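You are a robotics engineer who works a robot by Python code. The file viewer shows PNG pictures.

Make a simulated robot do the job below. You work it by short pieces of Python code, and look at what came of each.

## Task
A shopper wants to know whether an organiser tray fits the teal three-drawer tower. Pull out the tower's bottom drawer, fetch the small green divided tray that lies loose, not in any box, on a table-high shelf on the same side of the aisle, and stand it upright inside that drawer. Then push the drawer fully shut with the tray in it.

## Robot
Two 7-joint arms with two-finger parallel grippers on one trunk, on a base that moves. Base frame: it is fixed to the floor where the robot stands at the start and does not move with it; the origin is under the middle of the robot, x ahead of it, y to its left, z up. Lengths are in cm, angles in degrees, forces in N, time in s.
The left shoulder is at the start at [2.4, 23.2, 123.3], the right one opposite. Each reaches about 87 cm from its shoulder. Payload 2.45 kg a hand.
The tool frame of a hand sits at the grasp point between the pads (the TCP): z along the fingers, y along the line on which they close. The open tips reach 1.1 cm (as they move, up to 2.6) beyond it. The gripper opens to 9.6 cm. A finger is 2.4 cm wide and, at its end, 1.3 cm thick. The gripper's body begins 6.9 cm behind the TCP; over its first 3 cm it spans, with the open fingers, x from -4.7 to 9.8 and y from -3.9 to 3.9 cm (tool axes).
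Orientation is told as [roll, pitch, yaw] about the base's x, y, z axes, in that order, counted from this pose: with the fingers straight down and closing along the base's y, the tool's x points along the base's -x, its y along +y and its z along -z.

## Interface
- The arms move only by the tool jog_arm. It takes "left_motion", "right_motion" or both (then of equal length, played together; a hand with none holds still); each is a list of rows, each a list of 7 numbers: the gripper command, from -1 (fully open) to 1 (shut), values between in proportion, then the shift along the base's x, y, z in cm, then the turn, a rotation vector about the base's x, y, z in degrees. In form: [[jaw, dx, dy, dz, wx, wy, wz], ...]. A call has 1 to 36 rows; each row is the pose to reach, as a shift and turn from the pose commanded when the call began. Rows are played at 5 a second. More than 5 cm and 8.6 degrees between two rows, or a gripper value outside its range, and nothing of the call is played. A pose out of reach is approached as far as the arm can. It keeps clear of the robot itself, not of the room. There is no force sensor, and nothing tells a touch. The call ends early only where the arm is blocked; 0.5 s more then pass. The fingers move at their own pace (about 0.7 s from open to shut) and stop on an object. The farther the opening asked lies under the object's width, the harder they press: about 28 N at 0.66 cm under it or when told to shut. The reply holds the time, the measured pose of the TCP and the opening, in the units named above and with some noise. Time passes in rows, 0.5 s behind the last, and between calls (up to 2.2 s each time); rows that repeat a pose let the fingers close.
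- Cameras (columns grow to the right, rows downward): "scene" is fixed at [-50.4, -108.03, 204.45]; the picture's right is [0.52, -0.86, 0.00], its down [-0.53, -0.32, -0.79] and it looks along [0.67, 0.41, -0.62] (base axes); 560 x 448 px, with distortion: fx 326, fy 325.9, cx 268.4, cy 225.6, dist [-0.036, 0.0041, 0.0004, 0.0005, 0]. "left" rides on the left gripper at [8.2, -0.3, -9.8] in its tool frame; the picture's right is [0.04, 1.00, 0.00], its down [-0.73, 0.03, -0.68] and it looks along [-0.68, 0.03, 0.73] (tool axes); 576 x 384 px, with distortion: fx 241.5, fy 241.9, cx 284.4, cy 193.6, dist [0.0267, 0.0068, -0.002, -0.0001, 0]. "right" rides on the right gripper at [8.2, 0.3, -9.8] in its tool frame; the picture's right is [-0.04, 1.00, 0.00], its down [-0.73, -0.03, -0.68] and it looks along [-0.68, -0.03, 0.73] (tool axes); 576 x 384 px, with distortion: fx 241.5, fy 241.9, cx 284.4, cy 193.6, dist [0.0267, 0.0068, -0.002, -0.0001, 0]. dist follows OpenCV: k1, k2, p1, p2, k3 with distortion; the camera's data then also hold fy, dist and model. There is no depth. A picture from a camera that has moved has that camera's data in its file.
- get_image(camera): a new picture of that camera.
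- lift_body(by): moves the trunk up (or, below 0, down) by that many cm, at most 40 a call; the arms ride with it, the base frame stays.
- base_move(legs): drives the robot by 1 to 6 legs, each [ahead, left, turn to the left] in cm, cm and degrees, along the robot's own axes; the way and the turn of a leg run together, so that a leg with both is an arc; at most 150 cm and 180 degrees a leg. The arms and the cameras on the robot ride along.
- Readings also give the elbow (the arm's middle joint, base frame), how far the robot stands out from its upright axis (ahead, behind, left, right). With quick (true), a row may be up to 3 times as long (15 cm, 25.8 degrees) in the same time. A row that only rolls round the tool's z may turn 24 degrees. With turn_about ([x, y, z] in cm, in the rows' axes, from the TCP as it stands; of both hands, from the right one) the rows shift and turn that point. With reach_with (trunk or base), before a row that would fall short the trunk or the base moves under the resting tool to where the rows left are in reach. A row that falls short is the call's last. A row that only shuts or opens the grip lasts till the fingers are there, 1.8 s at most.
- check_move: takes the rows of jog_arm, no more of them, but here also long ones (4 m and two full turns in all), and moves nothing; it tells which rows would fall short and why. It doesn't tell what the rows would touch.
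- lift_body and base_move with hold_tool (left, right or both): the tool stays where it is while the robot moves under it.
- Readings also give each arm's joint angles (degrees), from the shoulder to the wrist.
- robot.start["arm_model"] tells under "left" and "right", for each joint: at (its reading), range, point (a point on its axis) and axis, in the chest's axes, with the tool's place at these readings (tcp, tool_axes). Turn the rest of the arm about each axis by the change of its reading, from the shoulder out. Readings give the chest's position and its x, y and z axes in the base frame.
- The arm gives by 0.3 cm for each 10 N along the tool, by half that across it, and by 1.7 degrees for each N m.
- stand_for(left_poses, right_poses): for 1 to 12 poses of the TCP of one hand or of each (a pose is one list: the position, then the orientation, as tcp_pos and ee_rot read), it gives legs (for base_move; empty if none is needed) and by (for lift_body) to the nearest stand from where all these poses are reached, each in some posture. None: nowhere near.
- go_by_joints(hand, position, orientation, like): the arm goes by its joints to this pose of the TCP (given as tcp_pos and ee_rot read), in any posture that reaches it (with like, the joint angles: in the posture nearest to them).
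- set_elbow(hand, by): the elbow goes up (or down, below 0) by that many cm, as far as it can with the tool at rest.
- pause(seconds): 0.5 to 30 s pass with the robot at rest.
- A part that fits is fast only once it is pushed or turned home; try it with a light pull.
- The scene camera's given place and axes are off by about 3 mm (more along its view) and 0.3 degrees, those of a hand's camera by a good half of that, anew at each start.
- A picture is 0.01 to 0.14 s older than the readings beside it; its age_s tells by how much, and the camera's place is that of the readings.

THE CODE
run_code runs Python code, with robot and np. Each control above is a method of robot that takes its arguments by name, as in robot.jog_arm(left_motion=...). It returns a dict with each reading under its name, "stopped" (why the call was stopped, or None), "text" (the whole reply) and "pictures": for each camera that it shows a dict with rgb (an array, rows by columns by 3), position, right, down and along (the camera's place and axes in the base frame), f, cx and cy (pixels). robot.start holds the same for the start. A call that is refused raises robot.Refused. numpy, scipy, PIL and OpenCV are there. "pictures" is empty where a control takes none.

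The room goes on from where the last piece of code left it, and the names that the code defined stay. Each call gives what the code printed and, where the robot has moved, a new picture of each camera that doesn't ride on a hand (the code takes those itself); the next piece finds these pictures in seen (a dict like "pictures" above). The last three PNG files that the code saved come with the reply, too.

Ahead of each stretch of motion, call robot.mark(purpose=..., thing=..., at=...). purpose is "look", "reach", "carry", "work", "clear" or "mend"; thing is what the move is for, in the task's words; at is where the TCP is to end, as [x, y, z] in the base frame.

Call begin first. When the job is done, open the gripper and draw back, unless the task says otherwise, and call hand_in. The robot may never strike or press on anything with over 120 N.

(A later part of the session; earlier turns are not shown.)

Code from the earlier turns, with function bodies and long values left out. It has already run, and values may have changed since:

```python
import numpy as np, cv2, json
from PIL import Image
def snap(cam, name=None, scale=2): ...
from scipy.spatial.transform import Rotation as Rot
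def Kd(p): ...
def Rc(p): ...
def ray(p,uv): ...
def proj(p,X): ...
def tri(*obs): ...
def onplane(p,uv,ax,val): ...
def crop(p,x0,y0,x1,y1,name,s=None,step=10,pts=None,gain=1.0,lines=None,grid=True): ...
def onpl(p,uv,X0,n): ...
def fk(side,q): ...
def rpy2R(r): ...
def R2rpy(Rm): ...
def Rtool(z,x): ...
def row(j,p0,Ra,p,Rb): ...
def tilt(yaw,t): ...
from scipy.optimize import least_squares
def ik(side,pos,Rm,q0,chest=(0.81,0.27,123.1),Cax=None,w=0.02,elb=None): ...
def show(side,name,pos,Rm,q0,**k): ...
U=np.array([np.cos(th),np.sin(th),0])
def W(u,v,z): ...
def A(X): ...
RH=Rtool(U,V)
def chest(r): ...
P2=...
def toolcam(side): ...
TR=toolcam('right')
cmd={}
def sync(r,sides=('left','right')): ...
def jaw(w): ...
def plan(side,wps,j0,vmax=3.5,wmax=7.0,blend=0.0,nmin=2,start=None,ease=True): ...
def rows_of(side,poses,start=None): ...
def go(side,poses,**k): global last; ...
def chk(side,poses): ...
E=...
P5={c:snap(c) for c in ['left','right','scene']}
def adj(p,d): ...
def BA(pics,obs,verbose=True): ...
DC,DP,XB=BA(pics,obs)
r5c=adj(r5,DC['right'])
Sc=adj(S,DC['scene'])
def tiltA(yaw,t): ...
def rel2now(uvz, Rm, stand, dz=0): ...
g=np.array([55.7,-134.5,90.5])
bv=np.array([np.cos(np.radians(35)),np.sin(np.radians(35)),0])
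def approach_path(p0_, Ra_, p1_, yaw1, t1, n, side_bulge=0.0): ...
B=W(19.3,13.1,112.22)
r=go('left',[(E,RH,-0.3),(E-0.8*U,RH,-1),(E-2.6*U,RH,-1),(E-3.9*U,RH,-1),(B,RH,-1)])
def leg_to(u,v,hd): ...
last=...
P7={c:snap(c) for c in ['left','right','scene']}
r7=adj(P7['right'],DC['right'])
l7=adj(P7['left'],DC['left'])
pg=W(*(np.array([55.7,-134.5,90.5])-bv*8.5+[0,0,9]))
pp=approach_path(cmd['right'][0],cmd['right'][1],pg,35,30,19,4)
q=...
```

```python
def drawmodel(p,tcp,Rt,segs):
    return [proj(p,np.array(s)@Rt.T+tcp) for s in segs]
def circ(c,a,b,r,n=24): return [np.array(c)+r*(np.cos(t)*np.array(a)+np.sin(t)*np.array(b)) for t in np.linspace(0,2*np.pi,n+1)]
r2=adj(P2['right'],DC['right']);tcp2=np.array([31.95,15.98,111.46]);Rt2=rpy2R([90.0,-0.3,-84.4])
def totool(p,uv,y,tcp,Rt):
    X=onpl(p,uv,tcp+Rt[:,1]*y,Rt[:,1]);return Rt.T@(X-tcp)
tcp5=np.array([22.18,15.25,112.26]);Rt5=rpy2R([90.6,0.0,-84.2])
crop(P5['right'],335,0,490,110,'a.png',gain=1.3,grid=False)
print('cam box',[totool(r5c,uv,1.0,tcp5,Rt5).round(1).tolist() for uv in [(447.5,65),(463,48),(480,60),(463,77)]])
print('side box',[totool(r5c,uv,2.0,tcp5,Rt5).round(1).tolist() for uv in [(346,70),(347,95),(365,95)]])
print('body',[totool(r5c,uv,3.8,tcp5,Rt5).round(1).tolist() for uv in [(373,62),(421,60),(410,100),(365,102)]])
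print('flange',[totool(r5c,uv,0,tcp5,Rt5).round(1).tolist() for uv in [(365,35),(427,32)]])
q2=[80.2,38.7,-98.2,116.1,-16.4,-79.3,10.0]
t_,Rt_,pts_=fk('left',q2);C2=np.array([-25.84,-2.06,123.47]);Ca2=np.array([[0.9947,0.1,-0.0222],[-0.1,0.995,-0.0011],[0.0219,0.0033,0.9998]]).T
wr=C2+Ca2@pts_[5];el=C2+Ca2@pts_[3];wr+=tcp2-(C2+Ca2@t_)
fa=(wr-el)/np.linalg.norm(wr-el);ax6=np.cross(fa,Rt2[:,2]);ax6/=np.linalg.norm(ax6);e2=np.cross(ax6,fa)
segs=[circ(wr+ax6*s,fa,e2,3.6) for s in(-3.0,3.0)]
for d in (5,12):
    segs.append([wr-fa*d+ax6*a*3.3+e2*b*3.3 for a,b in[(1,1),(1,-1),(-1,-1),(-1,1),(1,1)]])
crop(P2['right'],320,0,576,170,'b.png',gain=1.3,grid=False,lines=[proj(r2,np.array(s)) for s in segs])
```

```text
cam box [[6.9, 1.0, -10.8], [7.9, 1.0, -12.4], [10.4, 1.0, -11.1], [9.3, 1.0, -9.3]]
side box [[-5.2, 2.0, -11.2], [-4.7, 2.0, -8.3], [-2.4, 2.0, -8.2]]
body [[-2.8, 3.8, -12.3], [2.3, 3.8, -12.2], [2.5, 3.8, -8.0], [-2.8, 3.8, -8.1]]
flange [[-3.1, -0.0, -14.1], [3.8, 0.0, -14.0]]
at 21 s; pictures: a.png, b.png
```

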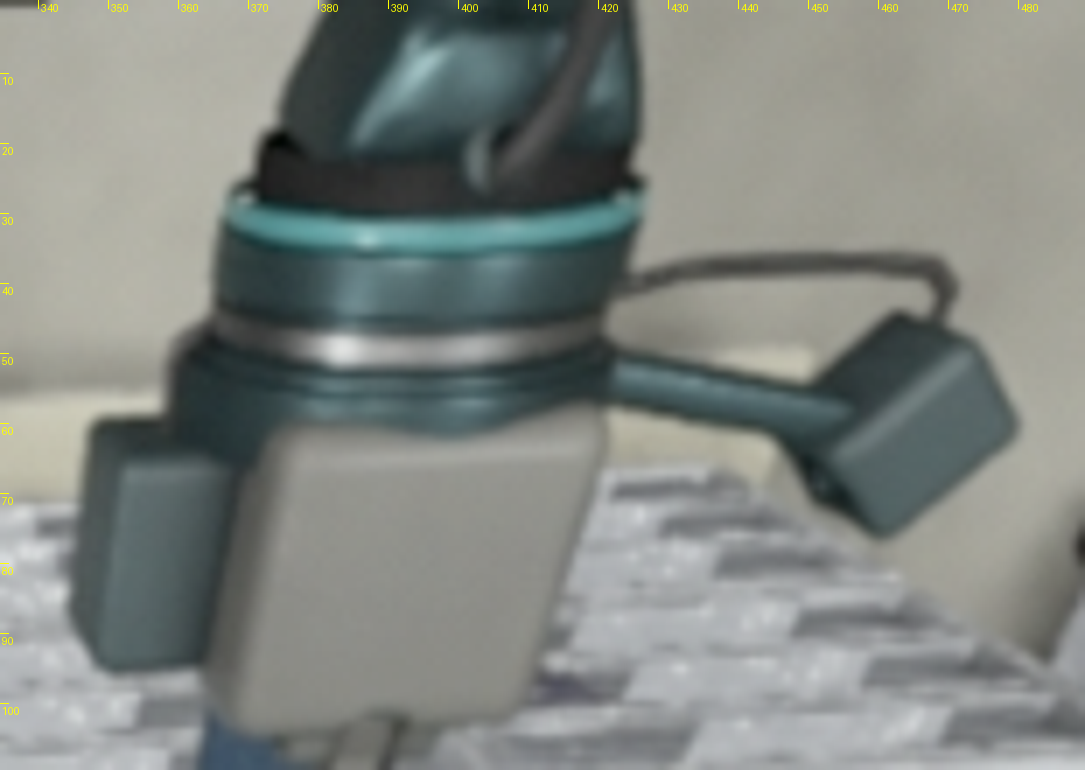

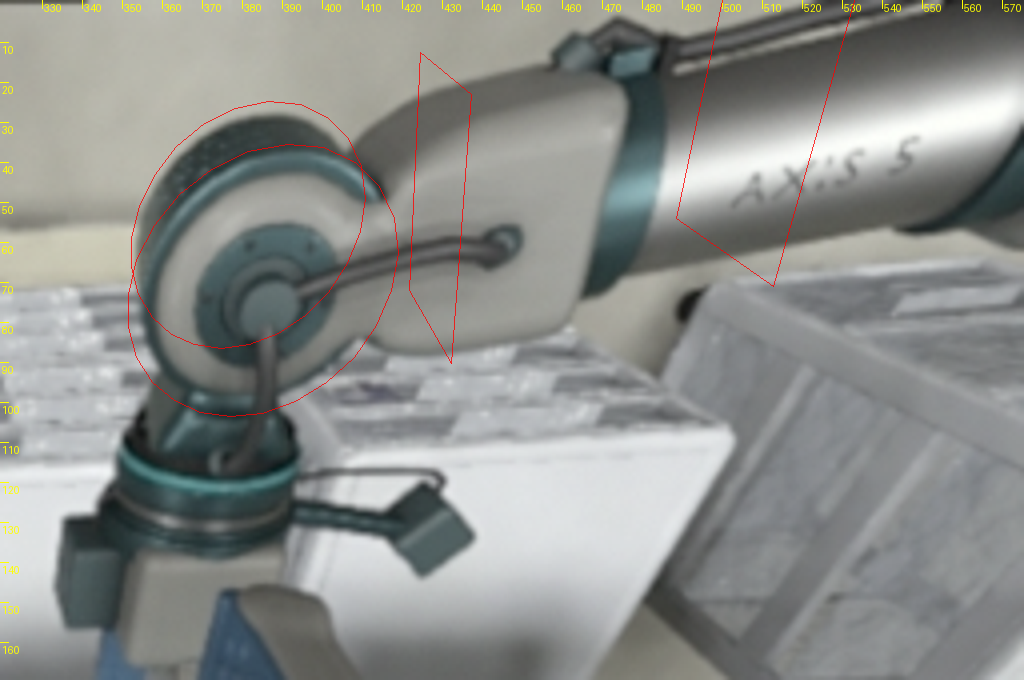

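```python
def boxpts(x0,x1,y0,y1,z0,z1,n=4):
    return np.array([[x,y,z] for x in np.linspace(x0,x1,n) for y in np.linspace(y0,y1,n) for z in np.linspace(z0,z1,n)])
def handpts(w):
    tip=1.1+1.5*np.sqrt(max(0,1-(w/9.6)**2))
    d={'body':np.vstack([boxpts(-2.8,2.6,-3.9,3.9,-12.4,-6.9),boxpts(-5,-2.4,-2.2,2.2,-12,-8)]+[np.array(circ([0,0,z],[1,0,0],[0,1,0],3.5,12)) for z in(-12.5,-14,-15.5,-17)]),
       'cam':np.array([[x,y,z] for x,z in[(6.9,-10.8),(7.9,-12.6),(10.4,-11.1),(9.3,-9.3)] for y in(-1.6,1.6)]),
       'fing':np.vstack([boxpts(-1.2,1.2,s*w/2,s*(w/2+1.3),tip-2,tip,3) for s in(-1,1)]+[boxpts(-1.2,1.2,s*w/2,s*(w/2+2.4),tip-6,tip-3.5,3) for s in(-1,1)])}
    return d
def armpts(p,Rm,el):
    wr=p-20.7*Rm[:,2];fa=(wr-el)/np.linalg.norm(wr-el);ax=np.cross(fa,Rm[:,2]);ax/=np.linalg.norm(ax);e2=np.cross(ax,fa)
    pts=[np.array(circ(wr+ax*s,fa,e2,3.4,16)) for s in(-3.1,0,3.1)]
    pts+=[np.array([wr-fa*d+ax*a*3.0+e2*b*3.0 for a in(-1,0,1) for b in(-1,0,1)]) for d in np.arange(3,9.6,1.0)]
    pts+=[np.array(circ(wr-fa*d,ax,e2,2.9,12)) for d in np.arange(10,30,1.5)]
    return np.vstack(pts)
def sdbox(X,b):
    lo=np.array(b[0::2]);hi=np.array(b[1::2]);d=np.maximum(lo-X,X-hi)
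    return (np.linalg.norm(np.maximum(d,0),axis=1)+np.minimum(d.max(1),0)).min()
def clear(poses,obst,q,side='right',every=1,extra=None,ch=None):
    for i,(p,Rm,j) in enumerate(poses):
        q,e,pts=ik(side,p,Rm,q,**(ch or chest(last)))
        d={k:A(v@Rm.T+p) for k,v in handpts((1-j)*4.8).items()};d['arm']=A(armpts(p,Rm,pts[3]))
        if extra is not None: d['tray']=A(extra@Rm.T+p)
        m=sorted((round(sdbox(v,b),1),k,o) for k,v in d.items() for o,b in obst.items())
        if i%every==0 or i==len(poses)-1: print(i,A(p).round(1),'elb',A(pts[3]).round(0),'e%.1f'%e,[(float(a),b,c) for a,b,c in m[:3]])
    return q
SH={'upper':[47,95,-170,-44,115,118],'lower':[47,95,-166,-44,83,85.9],'box':[50,90,-152,-120,118,136]}
Dc=np.array([52.6,-136.6,0]);
pre2=W(*(Dc-3*bv+[0,0,95.5]))
p0r,R0r=cmd['right']
N=23
ori=approach_path(p0r,R0r,pre2,35,40,19,0)
from scipy.interpolate import CubicSpline
ctrl=np.array([p0r,W(32,-128,122),W(33,-143,95),pre2])
def bez(c,s):
    c=np.array(c,float)
    while len(c)>1: c=c[:-1]*(1-s)+c[1:]*s
    return c[0]
ss=np.linspace(0,1,N+1)[1:]; ss=0.45*ss+0.55*(3*ss**2-2*ss**3)
pp=[(bez(ctrl,s),ori[min(i,18)][1],float(np.interp(i,[8,17],[-1,jaw(4.6)]))) for i,s in enumerate(ss)]
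print(np.round([np.linalg.norm(pp[i+1][0]-pp[i][0]) for i in range(N-1)],1), max(np.degrees(Rot.from_matrix(pp[i+1][1]@pp[i][1].T).magnitude()) for i in range(N-1)))
q=clear(pp,SH,np.array(last['right_joint angles']))
gr=W(*(Dc+3.6*bv+[0,0,90.8]))
fin=plan('right',[(W(*(Dc+1.2*bv+[0,0,93.9])),tiltA(35,38),jaw(4)),(gr,tiltA(35,34),jaw(4)),(gr+[0,0,1.2],tiltA(35,34),1),(gr+[0,0,2]-10*U,tiltA(35,34),1)],jaw(4.6),vmax=2,start=pp[-1][:2])
clear(fin,SH,q)
chk('right',pp+fin[:8])
```

```text
[1.9 2.3 2.6 2.9 3.2 3.4 3.5 3.6 3.6 3.5 3.4 3.2 2.9 2.7 2.4 2.2 2.  1.8
 1.7 1.6 1.4 1.2] 7.95681689313212
0 [  31.2 -111.8  134. ] elb [  25. -140.  141.] e0.0 [(16.4, 'body', 'box'), (18.4, 'fing', 'box'), (20.5, 'fing', 'upper')]
1 [  31.3 -113.3  132.9] elb [  24. -143.  140.] e0.0 [(16.0, 'body', 'box'), (18.8, 'fing', 'box'), (19.2, 'fing', 'upper')]
2 [  31.4 -115.   131.4] elb [  24. -145.  140.] e0.0 [(15.1, 'body', 'box'), (17.7, 'fing', 'upper'), (18.1, 'fing', 'box')]
3 [  31.5 -116.9  129.6] elb [  24. -148.  139.] e0.0 [(14.3, 'body', 'box'), (16.1, 'fing', 'upper'), (16.3, 'fing', 'box')]
4 [  31.7 -118.9  127.6] elb [  23. -151.  137.] e0.0 [(14.3, 'body', 'box'), (14.3, 'fing', 'upper'), (14.6, 'fing', 'box')]
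5 [  31.9 -121.1  125.3] elb [  22. -153.  136.] e0.0 [(12.5, 'fing', 'upper'), (13.0, 'fing', 'box'), (14.5, 'body', 'box')]
6 [  32.1 -123.3  122.8] elb [  20. -156.  134.] e0.0 [(10.6, 'fing', 'upper'), (12.1, 'fing', 'box'), (14.6, 'body', 'box')]
7 [  32.5 -125.6  120.1] elb [  19. -159.  132.] e0.0 [(9.0, 'fing', 'upper'), (11.5, 'fing', 'box'), (14.5, 'body', 'box')]
8 [  32.9 -127.8  117.3] elb [  17. -161.  130.] e0.0 [(7.9, 'fing', 'upper'), (10.9, 'fing', 'box'), (13.3, 'body', 'upper')]
9 [  33.5 -129.9  114.4] elb [  15. -163.  128.] e0.0 [(7.4, 'fing', 'upper'), (10.4, 'fing', 'box'), (11.9, 'body', 'upper')]
10 [  34.1 -131.8  111.6] elb [  13. -164.  126.] e0.0 [(7.0, 'fing', 'upper'), (10.4, 'fing', 'box'), (11.1, 'body', 'upper')]
11 [  35.  -133.6  108.8] elb [  11. -166.  125.] e0.0 [(7.0, 'fing', 'upper'), (10.7, 'body', 'upper'), (10.9, 'fing', 'box')]
12 [  36.  -135.2  106.2] elb [   9. -166.  124.] e0.0 [(7.4, 'fing', 'upper'), (9.8, 'body', 'upper'), (11.4, 'fing', 'box')]
13 [  37.1 -136.5  103.8] elb [   8. -167.  123.] e0.0 [(8.2, 'fing', 'upper'), (9.2, 'body', 'upper'), (10.3, 'cam', 'upper')]
14 [  38.4 -137.5  101.7] elb [   8. -167.  122.] e0.0 [(8.4, 'cam', 'upper'), (9.0, 'body', 'upper'), (9.6, 'fing', 'upper')]
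15 [  39.8 -138.3   99.9] elb [   8. -167.  122.] e0.0 [(6.8, 'cam', 'upper'), (8.9, 'body', 'upper'), (10.3, 'cam', 'box')]
16 [  41.3 -138.8   98.4] elb [   8. -167.  121.] e0.0 [(5.0, 'cam', 'upper'), (8.7, 'body', 'upper'), (8.9, 'cam', 'box')]
17 [  42.9 -139.1   97.3] elb [   9. -166.  121.] e0.0 [(3.7, 'cam', 'upper'), (7.9, 'cam', 'box'), (8.7, 'body', 'upper')]
18 [  44.5 -139.2   96.5] elb [   9. -166.  120.] e0.0 [(3.4, 'cam', 'upper'), (7.4, 'cam', 'box'), (8.0, 'fing', 'lower')]
19 [  46.1 -139.1   95.9] elb [  11. -165.  120.] e0.0 [(3.9, 'cam', 'upper'), (7.2, 'cam', 'box'), (7.4, 'fing', 'lower')]
20 [  47.6 -138.9   95.6] elb [  12. -165.  119.] e0.0 [(4.2, 'cam', 'upper'), (6.3, 'arm', 'upper'), (7.0, 'body', 'upper')]
21 [  49.  -138.6   95.5] elb [  13. -164.  119.] e0.0 [(4.3, 'cam', 'upper'), (5.1, 'arm', 'upper'), (6.1, 'body', 'upper')]
22 [  50.1 -138.3   95.5] elb [  14. -164.  119.] e0.0 [(4.1, 'arm', 'upper'), (4.3, 'cam', 'upper'), (5.4, 'body', 'upper')]
0 [  50.9 -137.8   95.1] elb [  15. -163.  119.] e0.0 [(3.5, 'arm', 'upper'), (4.7, 'cam', 'upper'), (5.2, 'body', 'upper')]
1 [  52.3 -136.8   94.5] elb [  16. -162.  119.] e0.0 [(2.5, 'arm', 'upper'), (5.2, 'body', 'upper'), (5.4, 'cam', 'upper')]
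2 [  53.7 -135.8   93.7] elb [  18. -160.  118.] e0.0 [(2.1, 'arm', 'upper'), (5.2, 'fing', 'lower'), (5.7, 'body', 'upper')]
3 [  54.6 -135.2   92.3] elb [  19. -159.  118.] e0.0 [(2.7, 'arm', 'upper'), (3.7, 'fing', 'lower'), (6.4, 'arm', 'box')]
4 [  55.5 -134.5   90.8] elb [  20. -158.  117.] e0.0 [(2.2, 'fing', 'lower'), (3.5, 'arm', 'upper'), (7.0, 'arm', 'box')]
5 [  54.9 -134.5   92. ] elb [  20. -158.  118.] e0.0 [(2.5, 'arm', 'upper'), (3.3, 'fing', 'lower'), (5.9, 'arm', 'box')]
6 [  53.1 -134.5   92.2] elb [  19. -159.  118.] e0.0 [(2.4, 'arm', 'upper'), (3.5, 'fing', 'lower'), (6.5, 'arm', 'box')]
7 [  51.2 -134.5   92.3] elb [  18. -160.  118.] e0.0 [(3.2, 'arm', 'upper'), (3.6, 'fing', 'lower'), (6.7, 'body', 'upper')]
8 [  49.4 -134.5   92.5] elb [  17. -161.  118.] e0.0 [(3.8, 'fing', 'lower'), (4.3, 'arm', 'upper'), (7.1, 'body', 'upper')]
9 [  47.6 -134.5   92.6] elb [  16. -162.  118.] e0.0 [(3.9, 'fing', 'lower'), (5.7, 'arm', 'upper'), (7.3, 'cam', 'upper')]
10 [  46.2 -134.5   92.7] elb [  15. -163.  118.] e0.0 [(4.0, 'fing', 'lower'), (6.9, 'arm', 'upper'), (7.2, 'cam', 'upper')]
11 [  45.5 -134.5   92.8] elb [  15. -163.  118.] e0.0 [(4.1, 'fing', 'lower'), (7.2, 'cam', 'upper'), (7.5, 'arm', 'upper')]
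every row is in reach
at 21 s; pictures: scene
```

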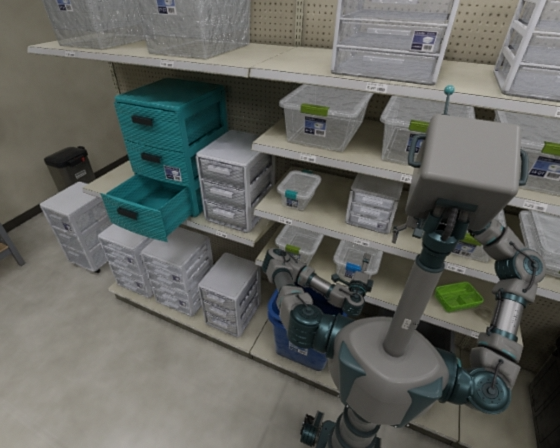

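```python
robot.mark(purpose='reach',thing='the small green divided tray',at=[float(v) for v in gr])
go('right',pp)
P8={c:snap(c) for c in ['left','right']}
```

```text
stopped: None
clock: 27.0
left_tcp_pos: [48.51, -93.91, 112.23]
left_ee_rot: [89.9, 0.0, -83.3]
left_opening: 9.59
left_joint angles: [78.5, 41.9, -102.3, 142.5, -21.2, -102.6, 5.0]
left_elbow: [27.99, -64.24, 116.28]
right_tcp_pos: [63.66, -132.94, 95.52]
right_ee_rot: [0.3, 40.0, -139.0]
right_opening: 4.59
right_joint angles: [87.7, 63.4, -104.4, 102.9, -103.3, 33.7, 10.9]
right_elbow: [30.02, -161.85, 120.91]
right joints allow a turn about the tool's z of: [160.0, -190.0]
trunk travel left (down, up): [-39.8, 16.8]
robot x, y, heading: [4.4, -111.79, 6.6]
stands out: [60.8, 29.7, 50.8, 60.1]
chest position: [4.96, -111.6, 122.94]
chest axes: [[0.993, 0.1158, -0.0232], [-0.1158, 0.9933, 0.0011], [0.0232, 0.0016, 0.9997]]
uvz right [  49.9  -138.69   95.52] cmd [  50.14 -138.32   95.5 ]
at 27 s; pictures: scene, left.png, right.png
```

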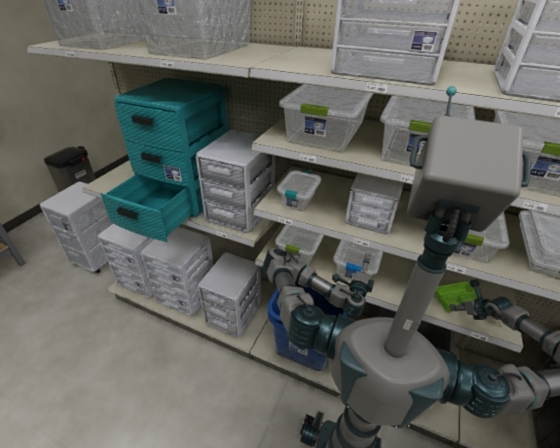

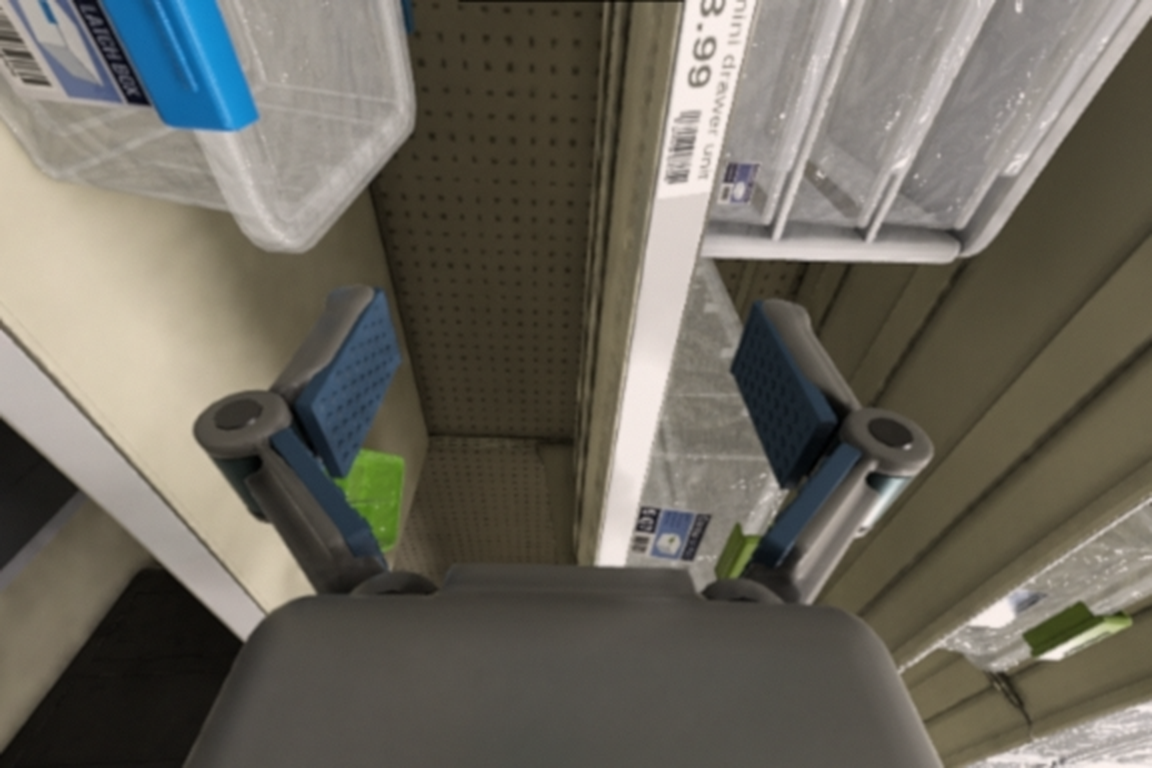

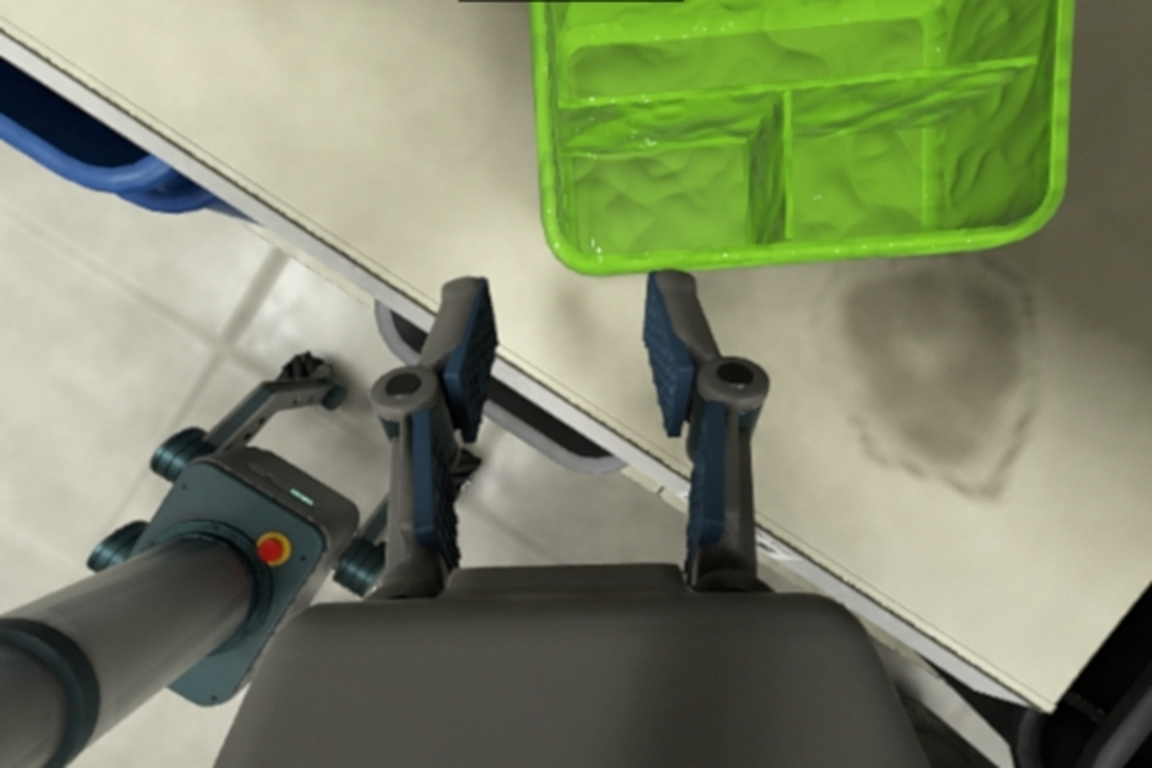

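```python
P8b=robot.get_image(camera='right');r8=adj(P8b['pictures']['right'],DC['right']);print(P8b['text'])
crop(r8,250,0,420,160,'a.png',gain=0.7,grid=False)
crop(r8,400,0,570,160,'b.png',gain=0.7,grid=False)
def gmask(p):
    im=p['rgb'].astype(float);return (im[...,1]-im[...,2])/(im[...,1]+10)
from skimage import measure
```

```text
taken
Traceback (most recent call last):
  File "code29", line 7, in <module>
    from skimage import measure
ModuleNotFoundError: No module named 'skimage'
at 27 s; pictures: a.png, b.png
```

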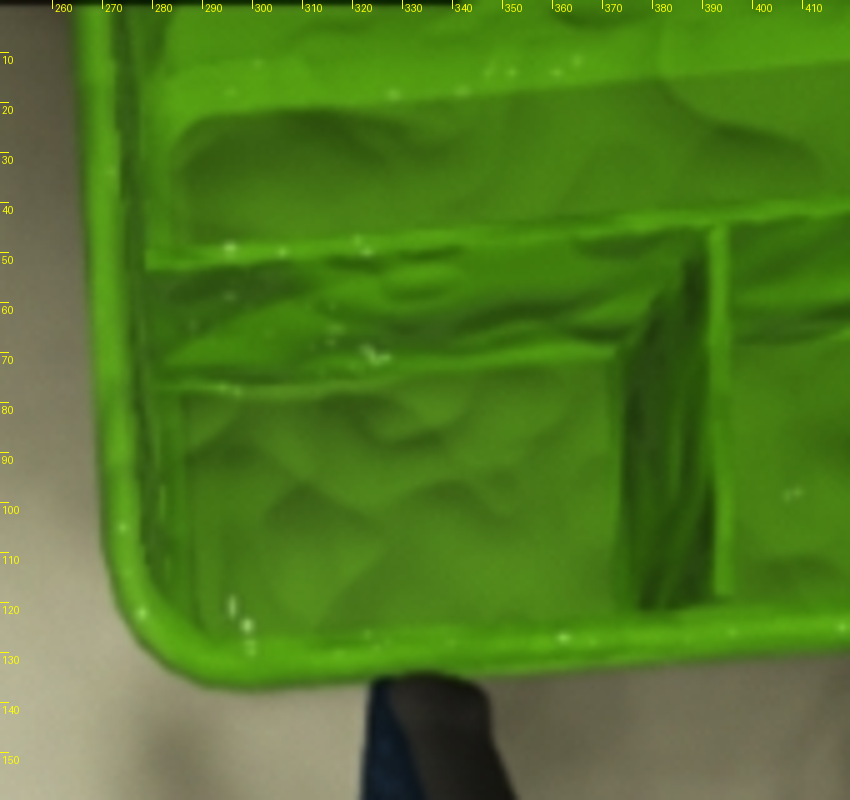

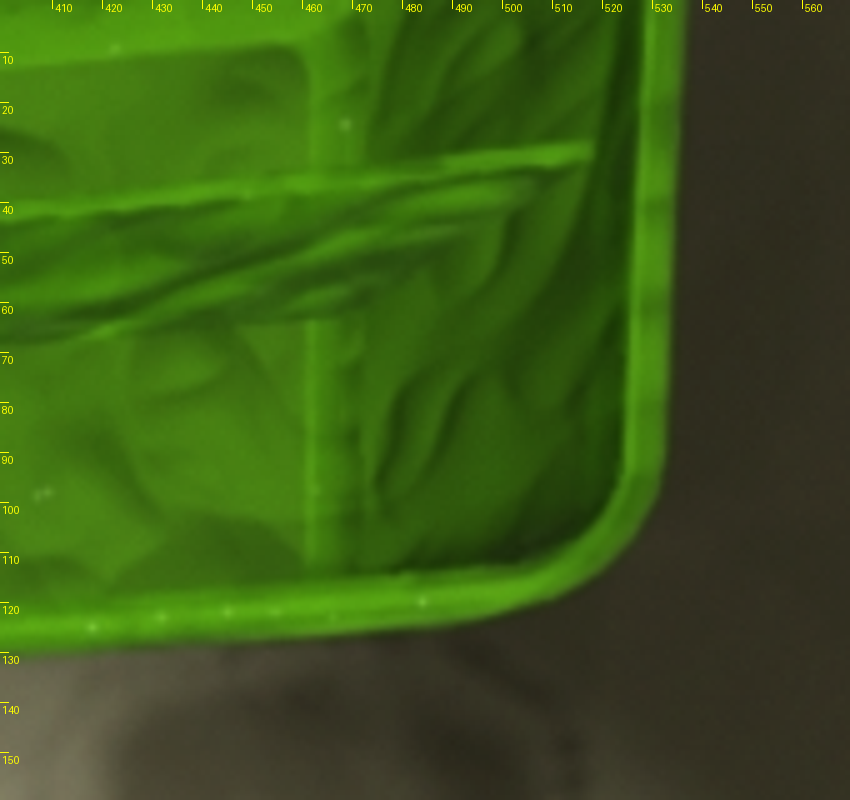

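```python
def rrect(cu,cv,yaw,Ln,Wd,r,z,n=8):
    a=np.array([np.cos(np.radians(yaw)),np.sin(np.radians(yaw))]);b=np.array([-a[1],a[0]]);out=[]
    for k,(sa,sb) in enumerate([(1,1),(-1,1),(-1,-1),(1,-1)]):
        for t in np.linspace(k*np.pi/2,(k+1)*np.pi/2,n):
            q=np.array([cu,cv])+a*(sa*(Ln/2-r)+r*np.cos(t))+b*(sb*(Wd/2-r)+r*np.sin(t));out.append(W(q[0],q[1],z))
    return np.array(out)
def sil(p,box,excl=()):
    im=p['rgb'].astype(np.float32);g=im[...,1]-0.45*im[...,0]-0.55*im[...,2]
    x0,y0,x1,y1=box;gs=cv2.resize(g[y0:y1,x0:x1],None,fx=4,fy=4,interpolation=cv2.INTER_CUBIC)
    thr=0.5*(np.percentile(gs[gs>25],35)+5)
    cs,_=cv2.findContours((gs>thr).astype(np.uint8),cv2.RETR_EXTERNAL,cv2.CHAIN_APPROX_NONE)
    c=max(cs,key=cv2.contourArea)[:,0,:].astype(float);c=(c+0.5)/4-0.5+[x0,y0]
    ok=(c[:,1]>3)
    for e in excl: ok&=~((c[:,0]>e[0])&(c[:,0]<e[2])&(c[:,1]>e[1])&(c[:,1]<e[3]))
    c=c[ok];return c[::max(1,len(c)//70)]
views=[(r8,sil(r8,(250,0,560,150),[(318,128,350,150)])),(r7,sil(r7,(135,120,230,190),[(156,150,204,190),(150,177,210,190)])),(Sc,sil(Sc,(425,272,492,320))),(l7,sil(l7,(160,215,210,285),[(150,200,182,290),(150,250,191,290)]))]
def hull_d(p,X,c):
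    h=cv2.convexHull(proj(p,X).astype(np.float32)*50)
    return np.array([cv2.pointPolygonTest(h,(float(u*50),float(v*50)),True)/50 for u,v in c])
def tray3(x):
    cu,cv_,yaw,Ln,Wd,r,zt,ins,zb=x
    return np.vstack([rrect(cu,cv_,yaw,Ln,Wd,r,zt),rrect(cu,cv_,yaw,Ln,Wd,r,zt-0.4),rrect(cu,cv_,yaw,Ln-2*ins,Wd-2*ins,max(r-ins*.5,.3),zb)])
def resT(x):
    X=tray3(x);return np.concatenate([hull_d(p,X,c)*w for (p,c),w in zip(views,(1,1,1,0.7))]+[[(x[8]-85.9)*5]])
s=least_squares(resT,[63,-140,-53,17.5,12,1.7,90.7,1.0,86],diff_step=None,x_scale=1,loss='soft_l1',jac=lambda x:np.array([(resT(x+d)-resT(x-d))/0.06 for d in np.eye(9)*0.03]).T)
TX=s.x;print(TX,[round(float(np.abs(hull_d(p,tray3(TX),c)).mean()),2) for p,c in views])
def ov(p,X,box,name,**k):
    n=len(X)//3
    crop(p,*box,name,grid=False,lines=[proj(p,np.vstack([X[:n],X[:1]])),proj(p,np.vstack([X[2*n:],X[2*n:2*n+1]]))],**k)
ov(r8,tray3(TX),(240,0,570,160),'a.png');ov(r7,tray3(TX),(135,120,230,200),'b.png');ov(Sc,tray3(TX),(425,272,492,320),'c.png')
av=np.array([np.cos(np.radians(TX[2])),np.sin(np.radians(TX[2])),0]);bv=np.array([-av[1],av[0],0])
Dc=np.array([TX[0],TX[1],0])-av*TX[3]/2-bv*TX[4]/2;print('D',Dc)
def ab(X): d=A(X)-Dc; return np.array([d@av,d@bv,d[2]])
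print('inner rim',ab(onplane(r8,(275.5,80),2,TX[6])),'outer',ab(onplane(r8,(268.5,80),2,TX[6])),'divider top',ab(onplane(r8,(280,52),2,TX[6]-0.7)),'divider foot',ab(onplane(r8,(290,77),2,86.1)),'floor edge',ab(onplane(r8,(287,95),2,86.1)),ab(onplane(r8,(461,90),2,86.1)),ab(onplane(r8,(471,90),2,86.6)))
print('shelf edge',A(tri((r8,(527,356)),(r7,(64.5,110)),(Sc,(522.5,346.3)))[0]))
```

```text
[  62.24 -139.93  -53.24   17.98   12.56    2.14   90.81    1.18   86.08] [0.23, 0.49, 0.44, 0.81]
D [  51.83 -136.49    0.  ]
inner rim [ 0.51  4.15 90.81] outer [ 0.    4.19 90.81] divider top [ 0.94  6.4  90.11] divider foot [ 1.67  6.24 86.1 ] floor edge [ 1.3   4.68 86.1 ] [16.62  3.92 86.1 ] [17.09  3.69 86.6 ]
shelf edge [  48.46 -166.07   85.94]
at 27 s; pictures: a.png, b.png, c.png
```

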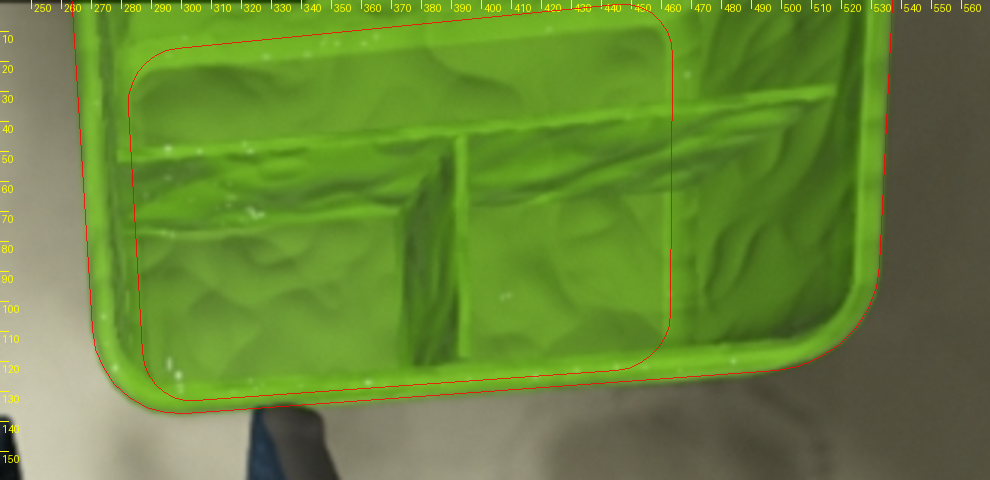

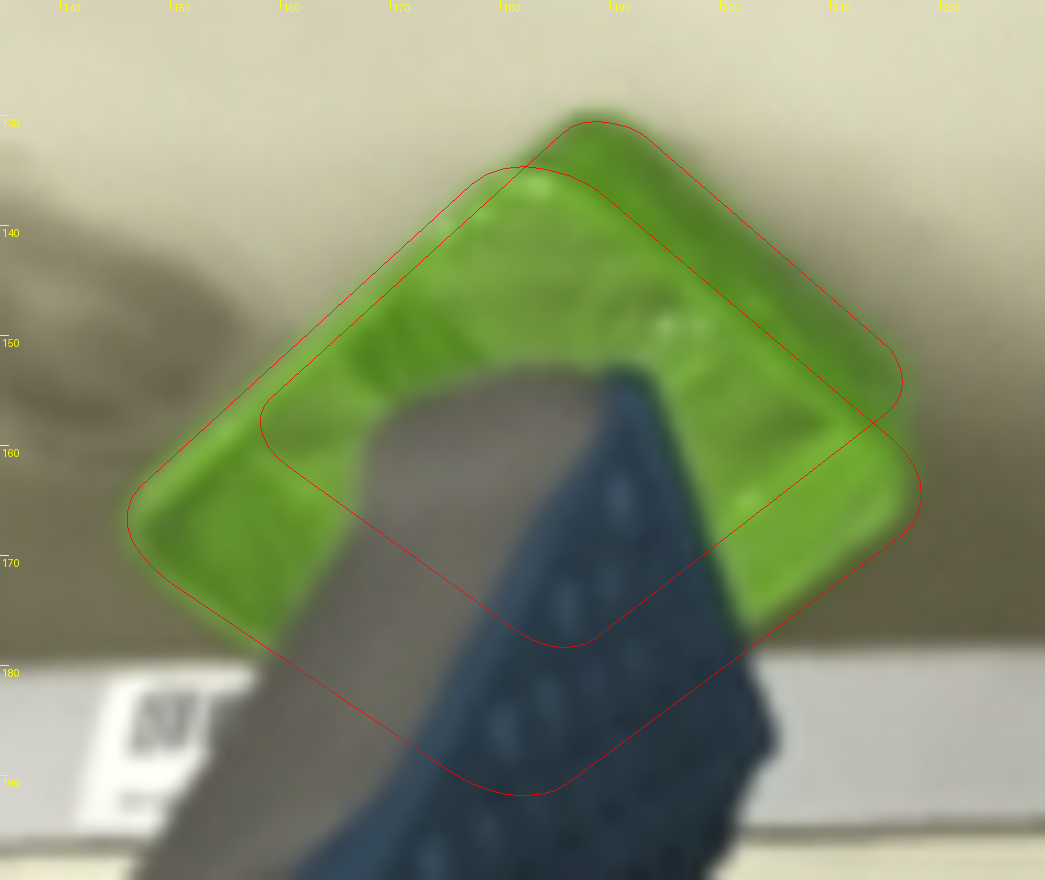

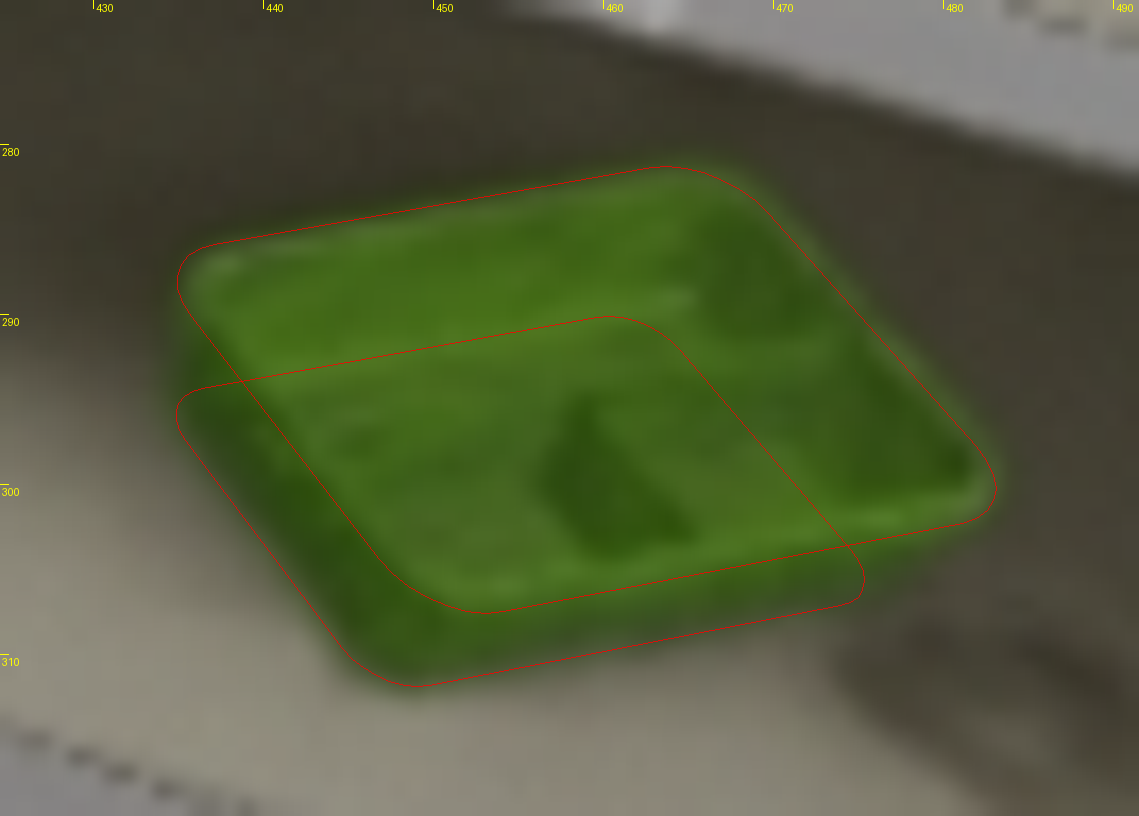

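```python
yawb=TX[2]+90
bW=W(*bv);aW=W(*av)
def Rg(t,roll): return Rot.from_rotvec(-bW*np.radians(roll)).as_matrix()@tiltA(yawb,t)
print('finger dir along a',Rg(34,5)[:,2]@aW)
def AB(al,be,z): return W(*(Dc+al*av+be*bv+[0,0,z]))
cmd['right']=(np.array(last['right_tcp_pos']),rpy2R(last['right_ee_rot']))
gr=AB(0.27,3.25,90.9);RG=Rg(34,5)
fin=[(AB(0.4,-1.9,95.3),Rg(39.7,1.0),jaw(4.0)),(AB(0.1,-0.3,94.6),Rg(39,2.8),jaw(3.4)),(AB(0.1,1.4,93.2),Rg(37,4.4),jaw(3.2)),(AB(0.2,2.6,91.75),Rg(35,5),jaw(3.2)),(gr,RG,jaw(3.2))]
clear(fin,SH,np.array(last['right_joint angles']))
for p,Rm,j in fin:
    f=np.array([ab(x) for x in boxpts(-1.2,1.2,1.6,2.9,-3,2.5,12)@Rm.T+p])
    print('to near rim %.2f, to divider %.2f'%(sdbox(f,[0,18,0,0.6,86,90.8]),sdbox(f,[0,18,6.2,6.5,86,90.2])), f[:,0].min().round(1))
```

```text
finger dir along a 0.07225538540175028
0 [  50.5 -137.9   95.3] elb [  15. -163.  121.] e0.0 [(3.7, 'arm', 'upper'), (4.5, 'cam', 'upper'), (5.2, 'body', 'upper')]
1 [  51.6 -136.7   94.6] elb [  17. -162.  121.] e0.0 [(3.1, 'arm', 'upper'), (5.2, 'cam', 'upper'), (5.4, 'body', 'upper')]
2 [  53.  -135.7   93.2] elb [  19. -161.  120.] e0.0 [(2.7, 'arm', 'upper'), (4.4, 'fing', 'lower'), (6.2, 'body', 'upper')]
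3 [  54.  -135.1   91.8] elb [  20. -159.  120.] e0.0 [(2.9, 'arm', 'upper'), (2.9, 'fing', 'lower'), (6.9, 'arm', 'box')]
4 [  54.6 -134.8   90.9] elb [  21. -158.  119.] e0.0 [(2.0, 'fing', 'lower'), (3.4, 'arm', 'upper'), (7.1, 'arm', 'box')]
to near rim 2.21, to divider 6.85 1.9
to near rim 1.18, to divider 5.18 1.5
to near rim 0.96, to divider 2.98 1.5
to near rim 1.09, to divider 1.23 1.5
to near rim 1.15, to divider 0.56 1.6
at 27 s; pictures: none, as the robot has not moved
```

```python
robot.mark(purpose='reach',thing='the small green divided tray',at=[float(v) for v in gr])
go('right',fin)
P9={c:snap(c) for c in ['right']}
r9=adj(P9['right'],DC['right']);ov(r9,tray3(TX),(200,0,576,280),'a.png',gain=0.8,step=20)
```

```text
stopped: None
clock: 28.6
left_tcp_pos: [48.5, -93.88, 112.23]
left_ee_rot: [89.8, 0.0, -83.3]
left_opening: 9.59
left_joint angles: [78.6, 41.9, -102.2, 142.6, -21.1, -102.7, 4.9]
left_elbow: [27.99, -64.24, 116.28]
right_tcp_pos: [67.97, -128.41, 91.0]
right_ee_rot: [6.0, 33.8, -133.9]
right_opening: 3.21
right_joint angles: [86.1, 49.0, -107.1, 90.0, -106.6, 36.1, 12.8]
right_elbow: [36.33, -155.51, 119.99]
right joints allow a turn about the tool's z of: [170.0, -190.0]
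trunk travel left (down, up): [-39.8, 16.8]
robot x, y, heading: [4.4, -111.79, 6.6]
stands out: [65.3, 29.7, 50.9, 54.9]
chest position: [5.07, -111.56, 122.86]
chest axes: [[0.993, 0.1158, -0.0239], [-0.1158, 0.9933, 0.0007], [0.0238, 0.0021, 0.9997]]
uvz right [  54.65 -134.62   91.  ] cmd [  54.59 -134.76   90.9 ]
at 29 s; pictures: scene, right.png, a.png
```

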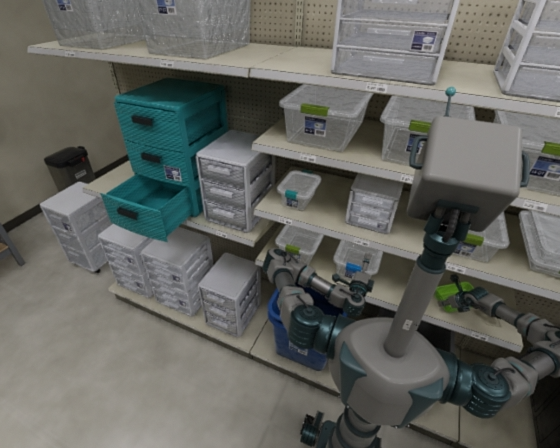

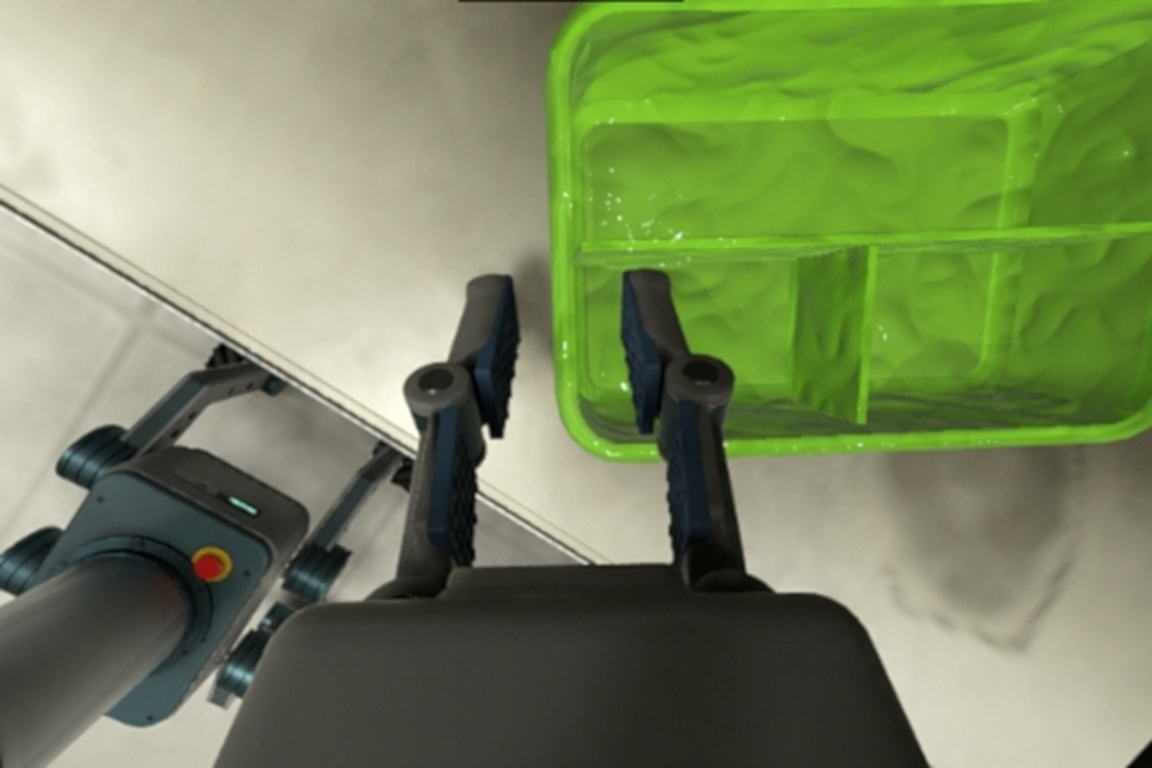

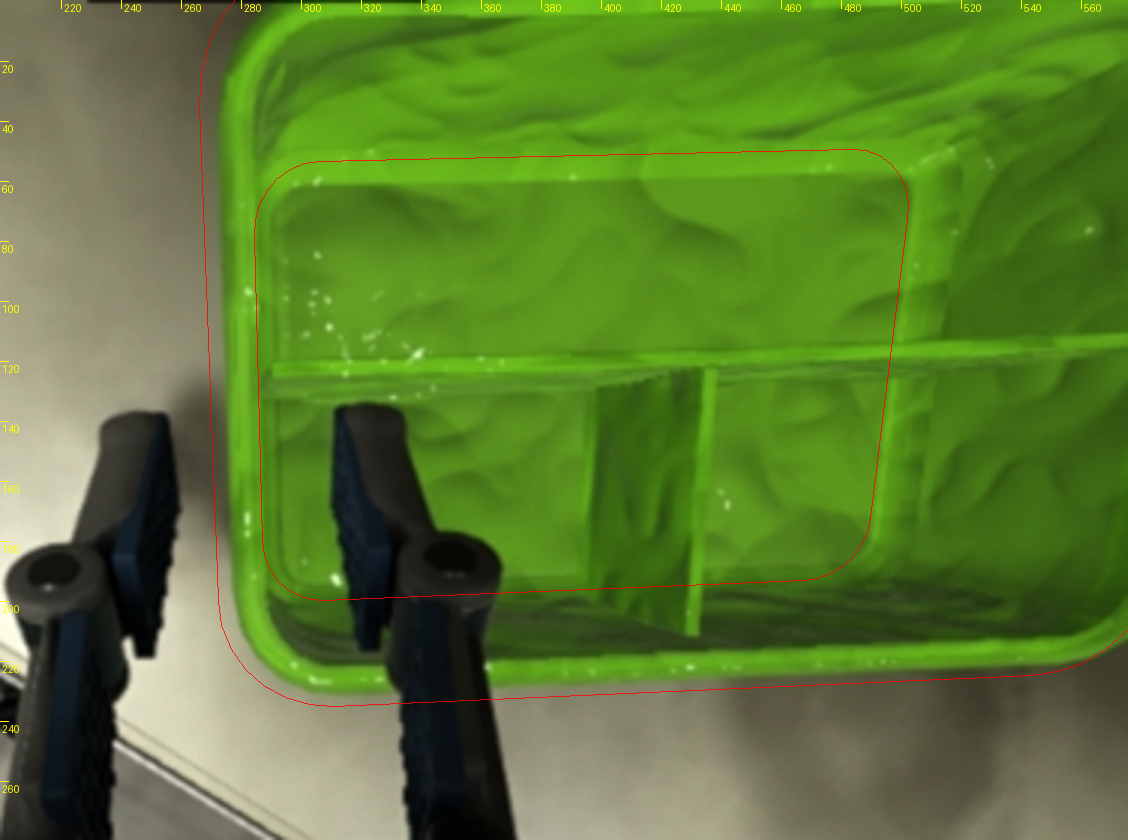

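```python
feat={'div_L':[(279,51.5),(291,122.5)],'div_T':[(393.5,44),(436,121)],'cross_end':[(394.5,118.5),(430,211)],'foot_T':[(373,71),(398,129)]}
for k,(a,b) in feat.items():
    X,e=tri((r8,a),(r9,b));print(k,ab(X),e)
views=[views[0],views[1],views[2],views[3],(r9,sil(r9,(265,0,576,245),[(300,200,375,260),(570,0,600,300),(296,0,600,12)]))]
def resT(x):
    X=tray3(x);return np.concatenate([hull_d(p,X,c)*w for (p,c),w in zip(views,(1,0.7,0.7,0.4,1))]+[[(x[8]-85.9)*5]])
s=least_squares(resT,TX,loss='soft_l1',jac=lambda x:np.array([(resT(x+d)-resT(x-d))/0.06 for d in np.eye(9)*0.03]).T)
TX2=s.x;print(TX2,[round(float(np.abs(hull_d(p,tray3(TX2),c)).mean()),2) for p,c in views])
TRc=adj(TR,DC['right'])
for uv,y in [((255,137.5),-1.6),((259.5,170),-1.6),((311,135.5),1.6),((310,168),1.6)]: print(onplane(TR,uv,1,y),onplane(TRc,uv,1,y))
print('TCP px',proj(TR,[0,0,0]),proj(TRc,[0,0,0]),'pad centre px',(255+311)/2,(259.5+310)/2, 'wall px',(275.5+284)/2,(276.5+285)/2)
```

```text
div_L [ 1.02  6.23 90.6 ] [array([ 2. , -0.9]), array([-2.7,  0.9])]
div_T [ 9.04  6.07 90.68] [array([ 1.4, -1.3]), array([-2.1,  1.1])]
cross_end [ 9.09  1.   90.58] [array([ 2. , -1.2]), array([-2.7,  0.9])]
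foot_T [ 9.05  6.07 86.64] [array([ 1.7, -1.3]), array([-2.3,  1.2])]
[  63.16 -140.44  -53.17   19.61   12.7     2.12   88.92    1.17   85.91] [1.33, 0.8, 0.89, 3.63, 12.16]
[ 1.39 -1.6   2.25] [ 0.47 -1.6   3.71]
[-0.88 -1.6   2.26] [-2.14 -1.6   3.71]
[0.94 1.6  3.04] [ 2.76  1.6  -0.32]
[-1.29  1.6   2.85] [ 1.04  1.6  -0.47]
TCP px [[284.68 181.73]] [[279.28 179.11]] pad centre px 283.0 284.75 wall px 279.75 280.75
at 29 s; pictures: none, as the robot has not moved
```

```python
print('stain tip',A(onplane(r8,(497,249),2,85.9)),A(onplane(r9,(509,324),2,85.9)))
go('right',[(gr,RG,1.0)])
P10={c:snap(c) for c in ['right','left']}
Image.fromarray(np.vstack([P9['right']['rgb'][:260],P10['right']['rgb'][:260]])).resize((1152,1040),Image.LANCZOS).save('a.png')
```

```text
stain tip [  55.18 -158.51   85.9 ] [  55.42 -158.59   85.9 ]
stopped: None
clock: 29.4
left_tcp_pos: [48.52, -93.87, 112.22]
left_ee_rot: [89.8, 0.0, -83.3]
left_opening: 9.59
left_joint angles: [78.6, 41.9, -102.2, 142.6, -21.1, -102.7, 4.9]
left_elbow: [27.99, -64.24, 116.28]
right_tcp_pos: [67.99, -128.43, 91.0]
right_ee_rot: [5.9, 33.8, -134.0]
right_opening: 0.76
right_joint angles: [86.1, 49.0, -107.1, 89.9, -106.4, 36.1, 12.7]
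right_elbow: [36.33, -155.51, 119.99]
right joints allow a turn about the tool's z of: [170.0, -190.0]
trunk travel left (down, up): [-39.8, 16.8]
robot x, y, heading: [4.4, -111.79, 6.6]
stands out: [64.5, 29.7, 50.9, 54.9]
chest position: [5.09, -111.56, 122.86]
chest axes: [[0.993, 0.1157, -0.0241], [-0.1158, 0.9933, 0.0007], [0.024, 0.0021, 0.9997]]
uvz right [  54.66 -134.64   91.  ] cmd [  54.59 -134.76   90.9 ]
at 29 s; pictures: scene, right.png, left.png, a.png
```

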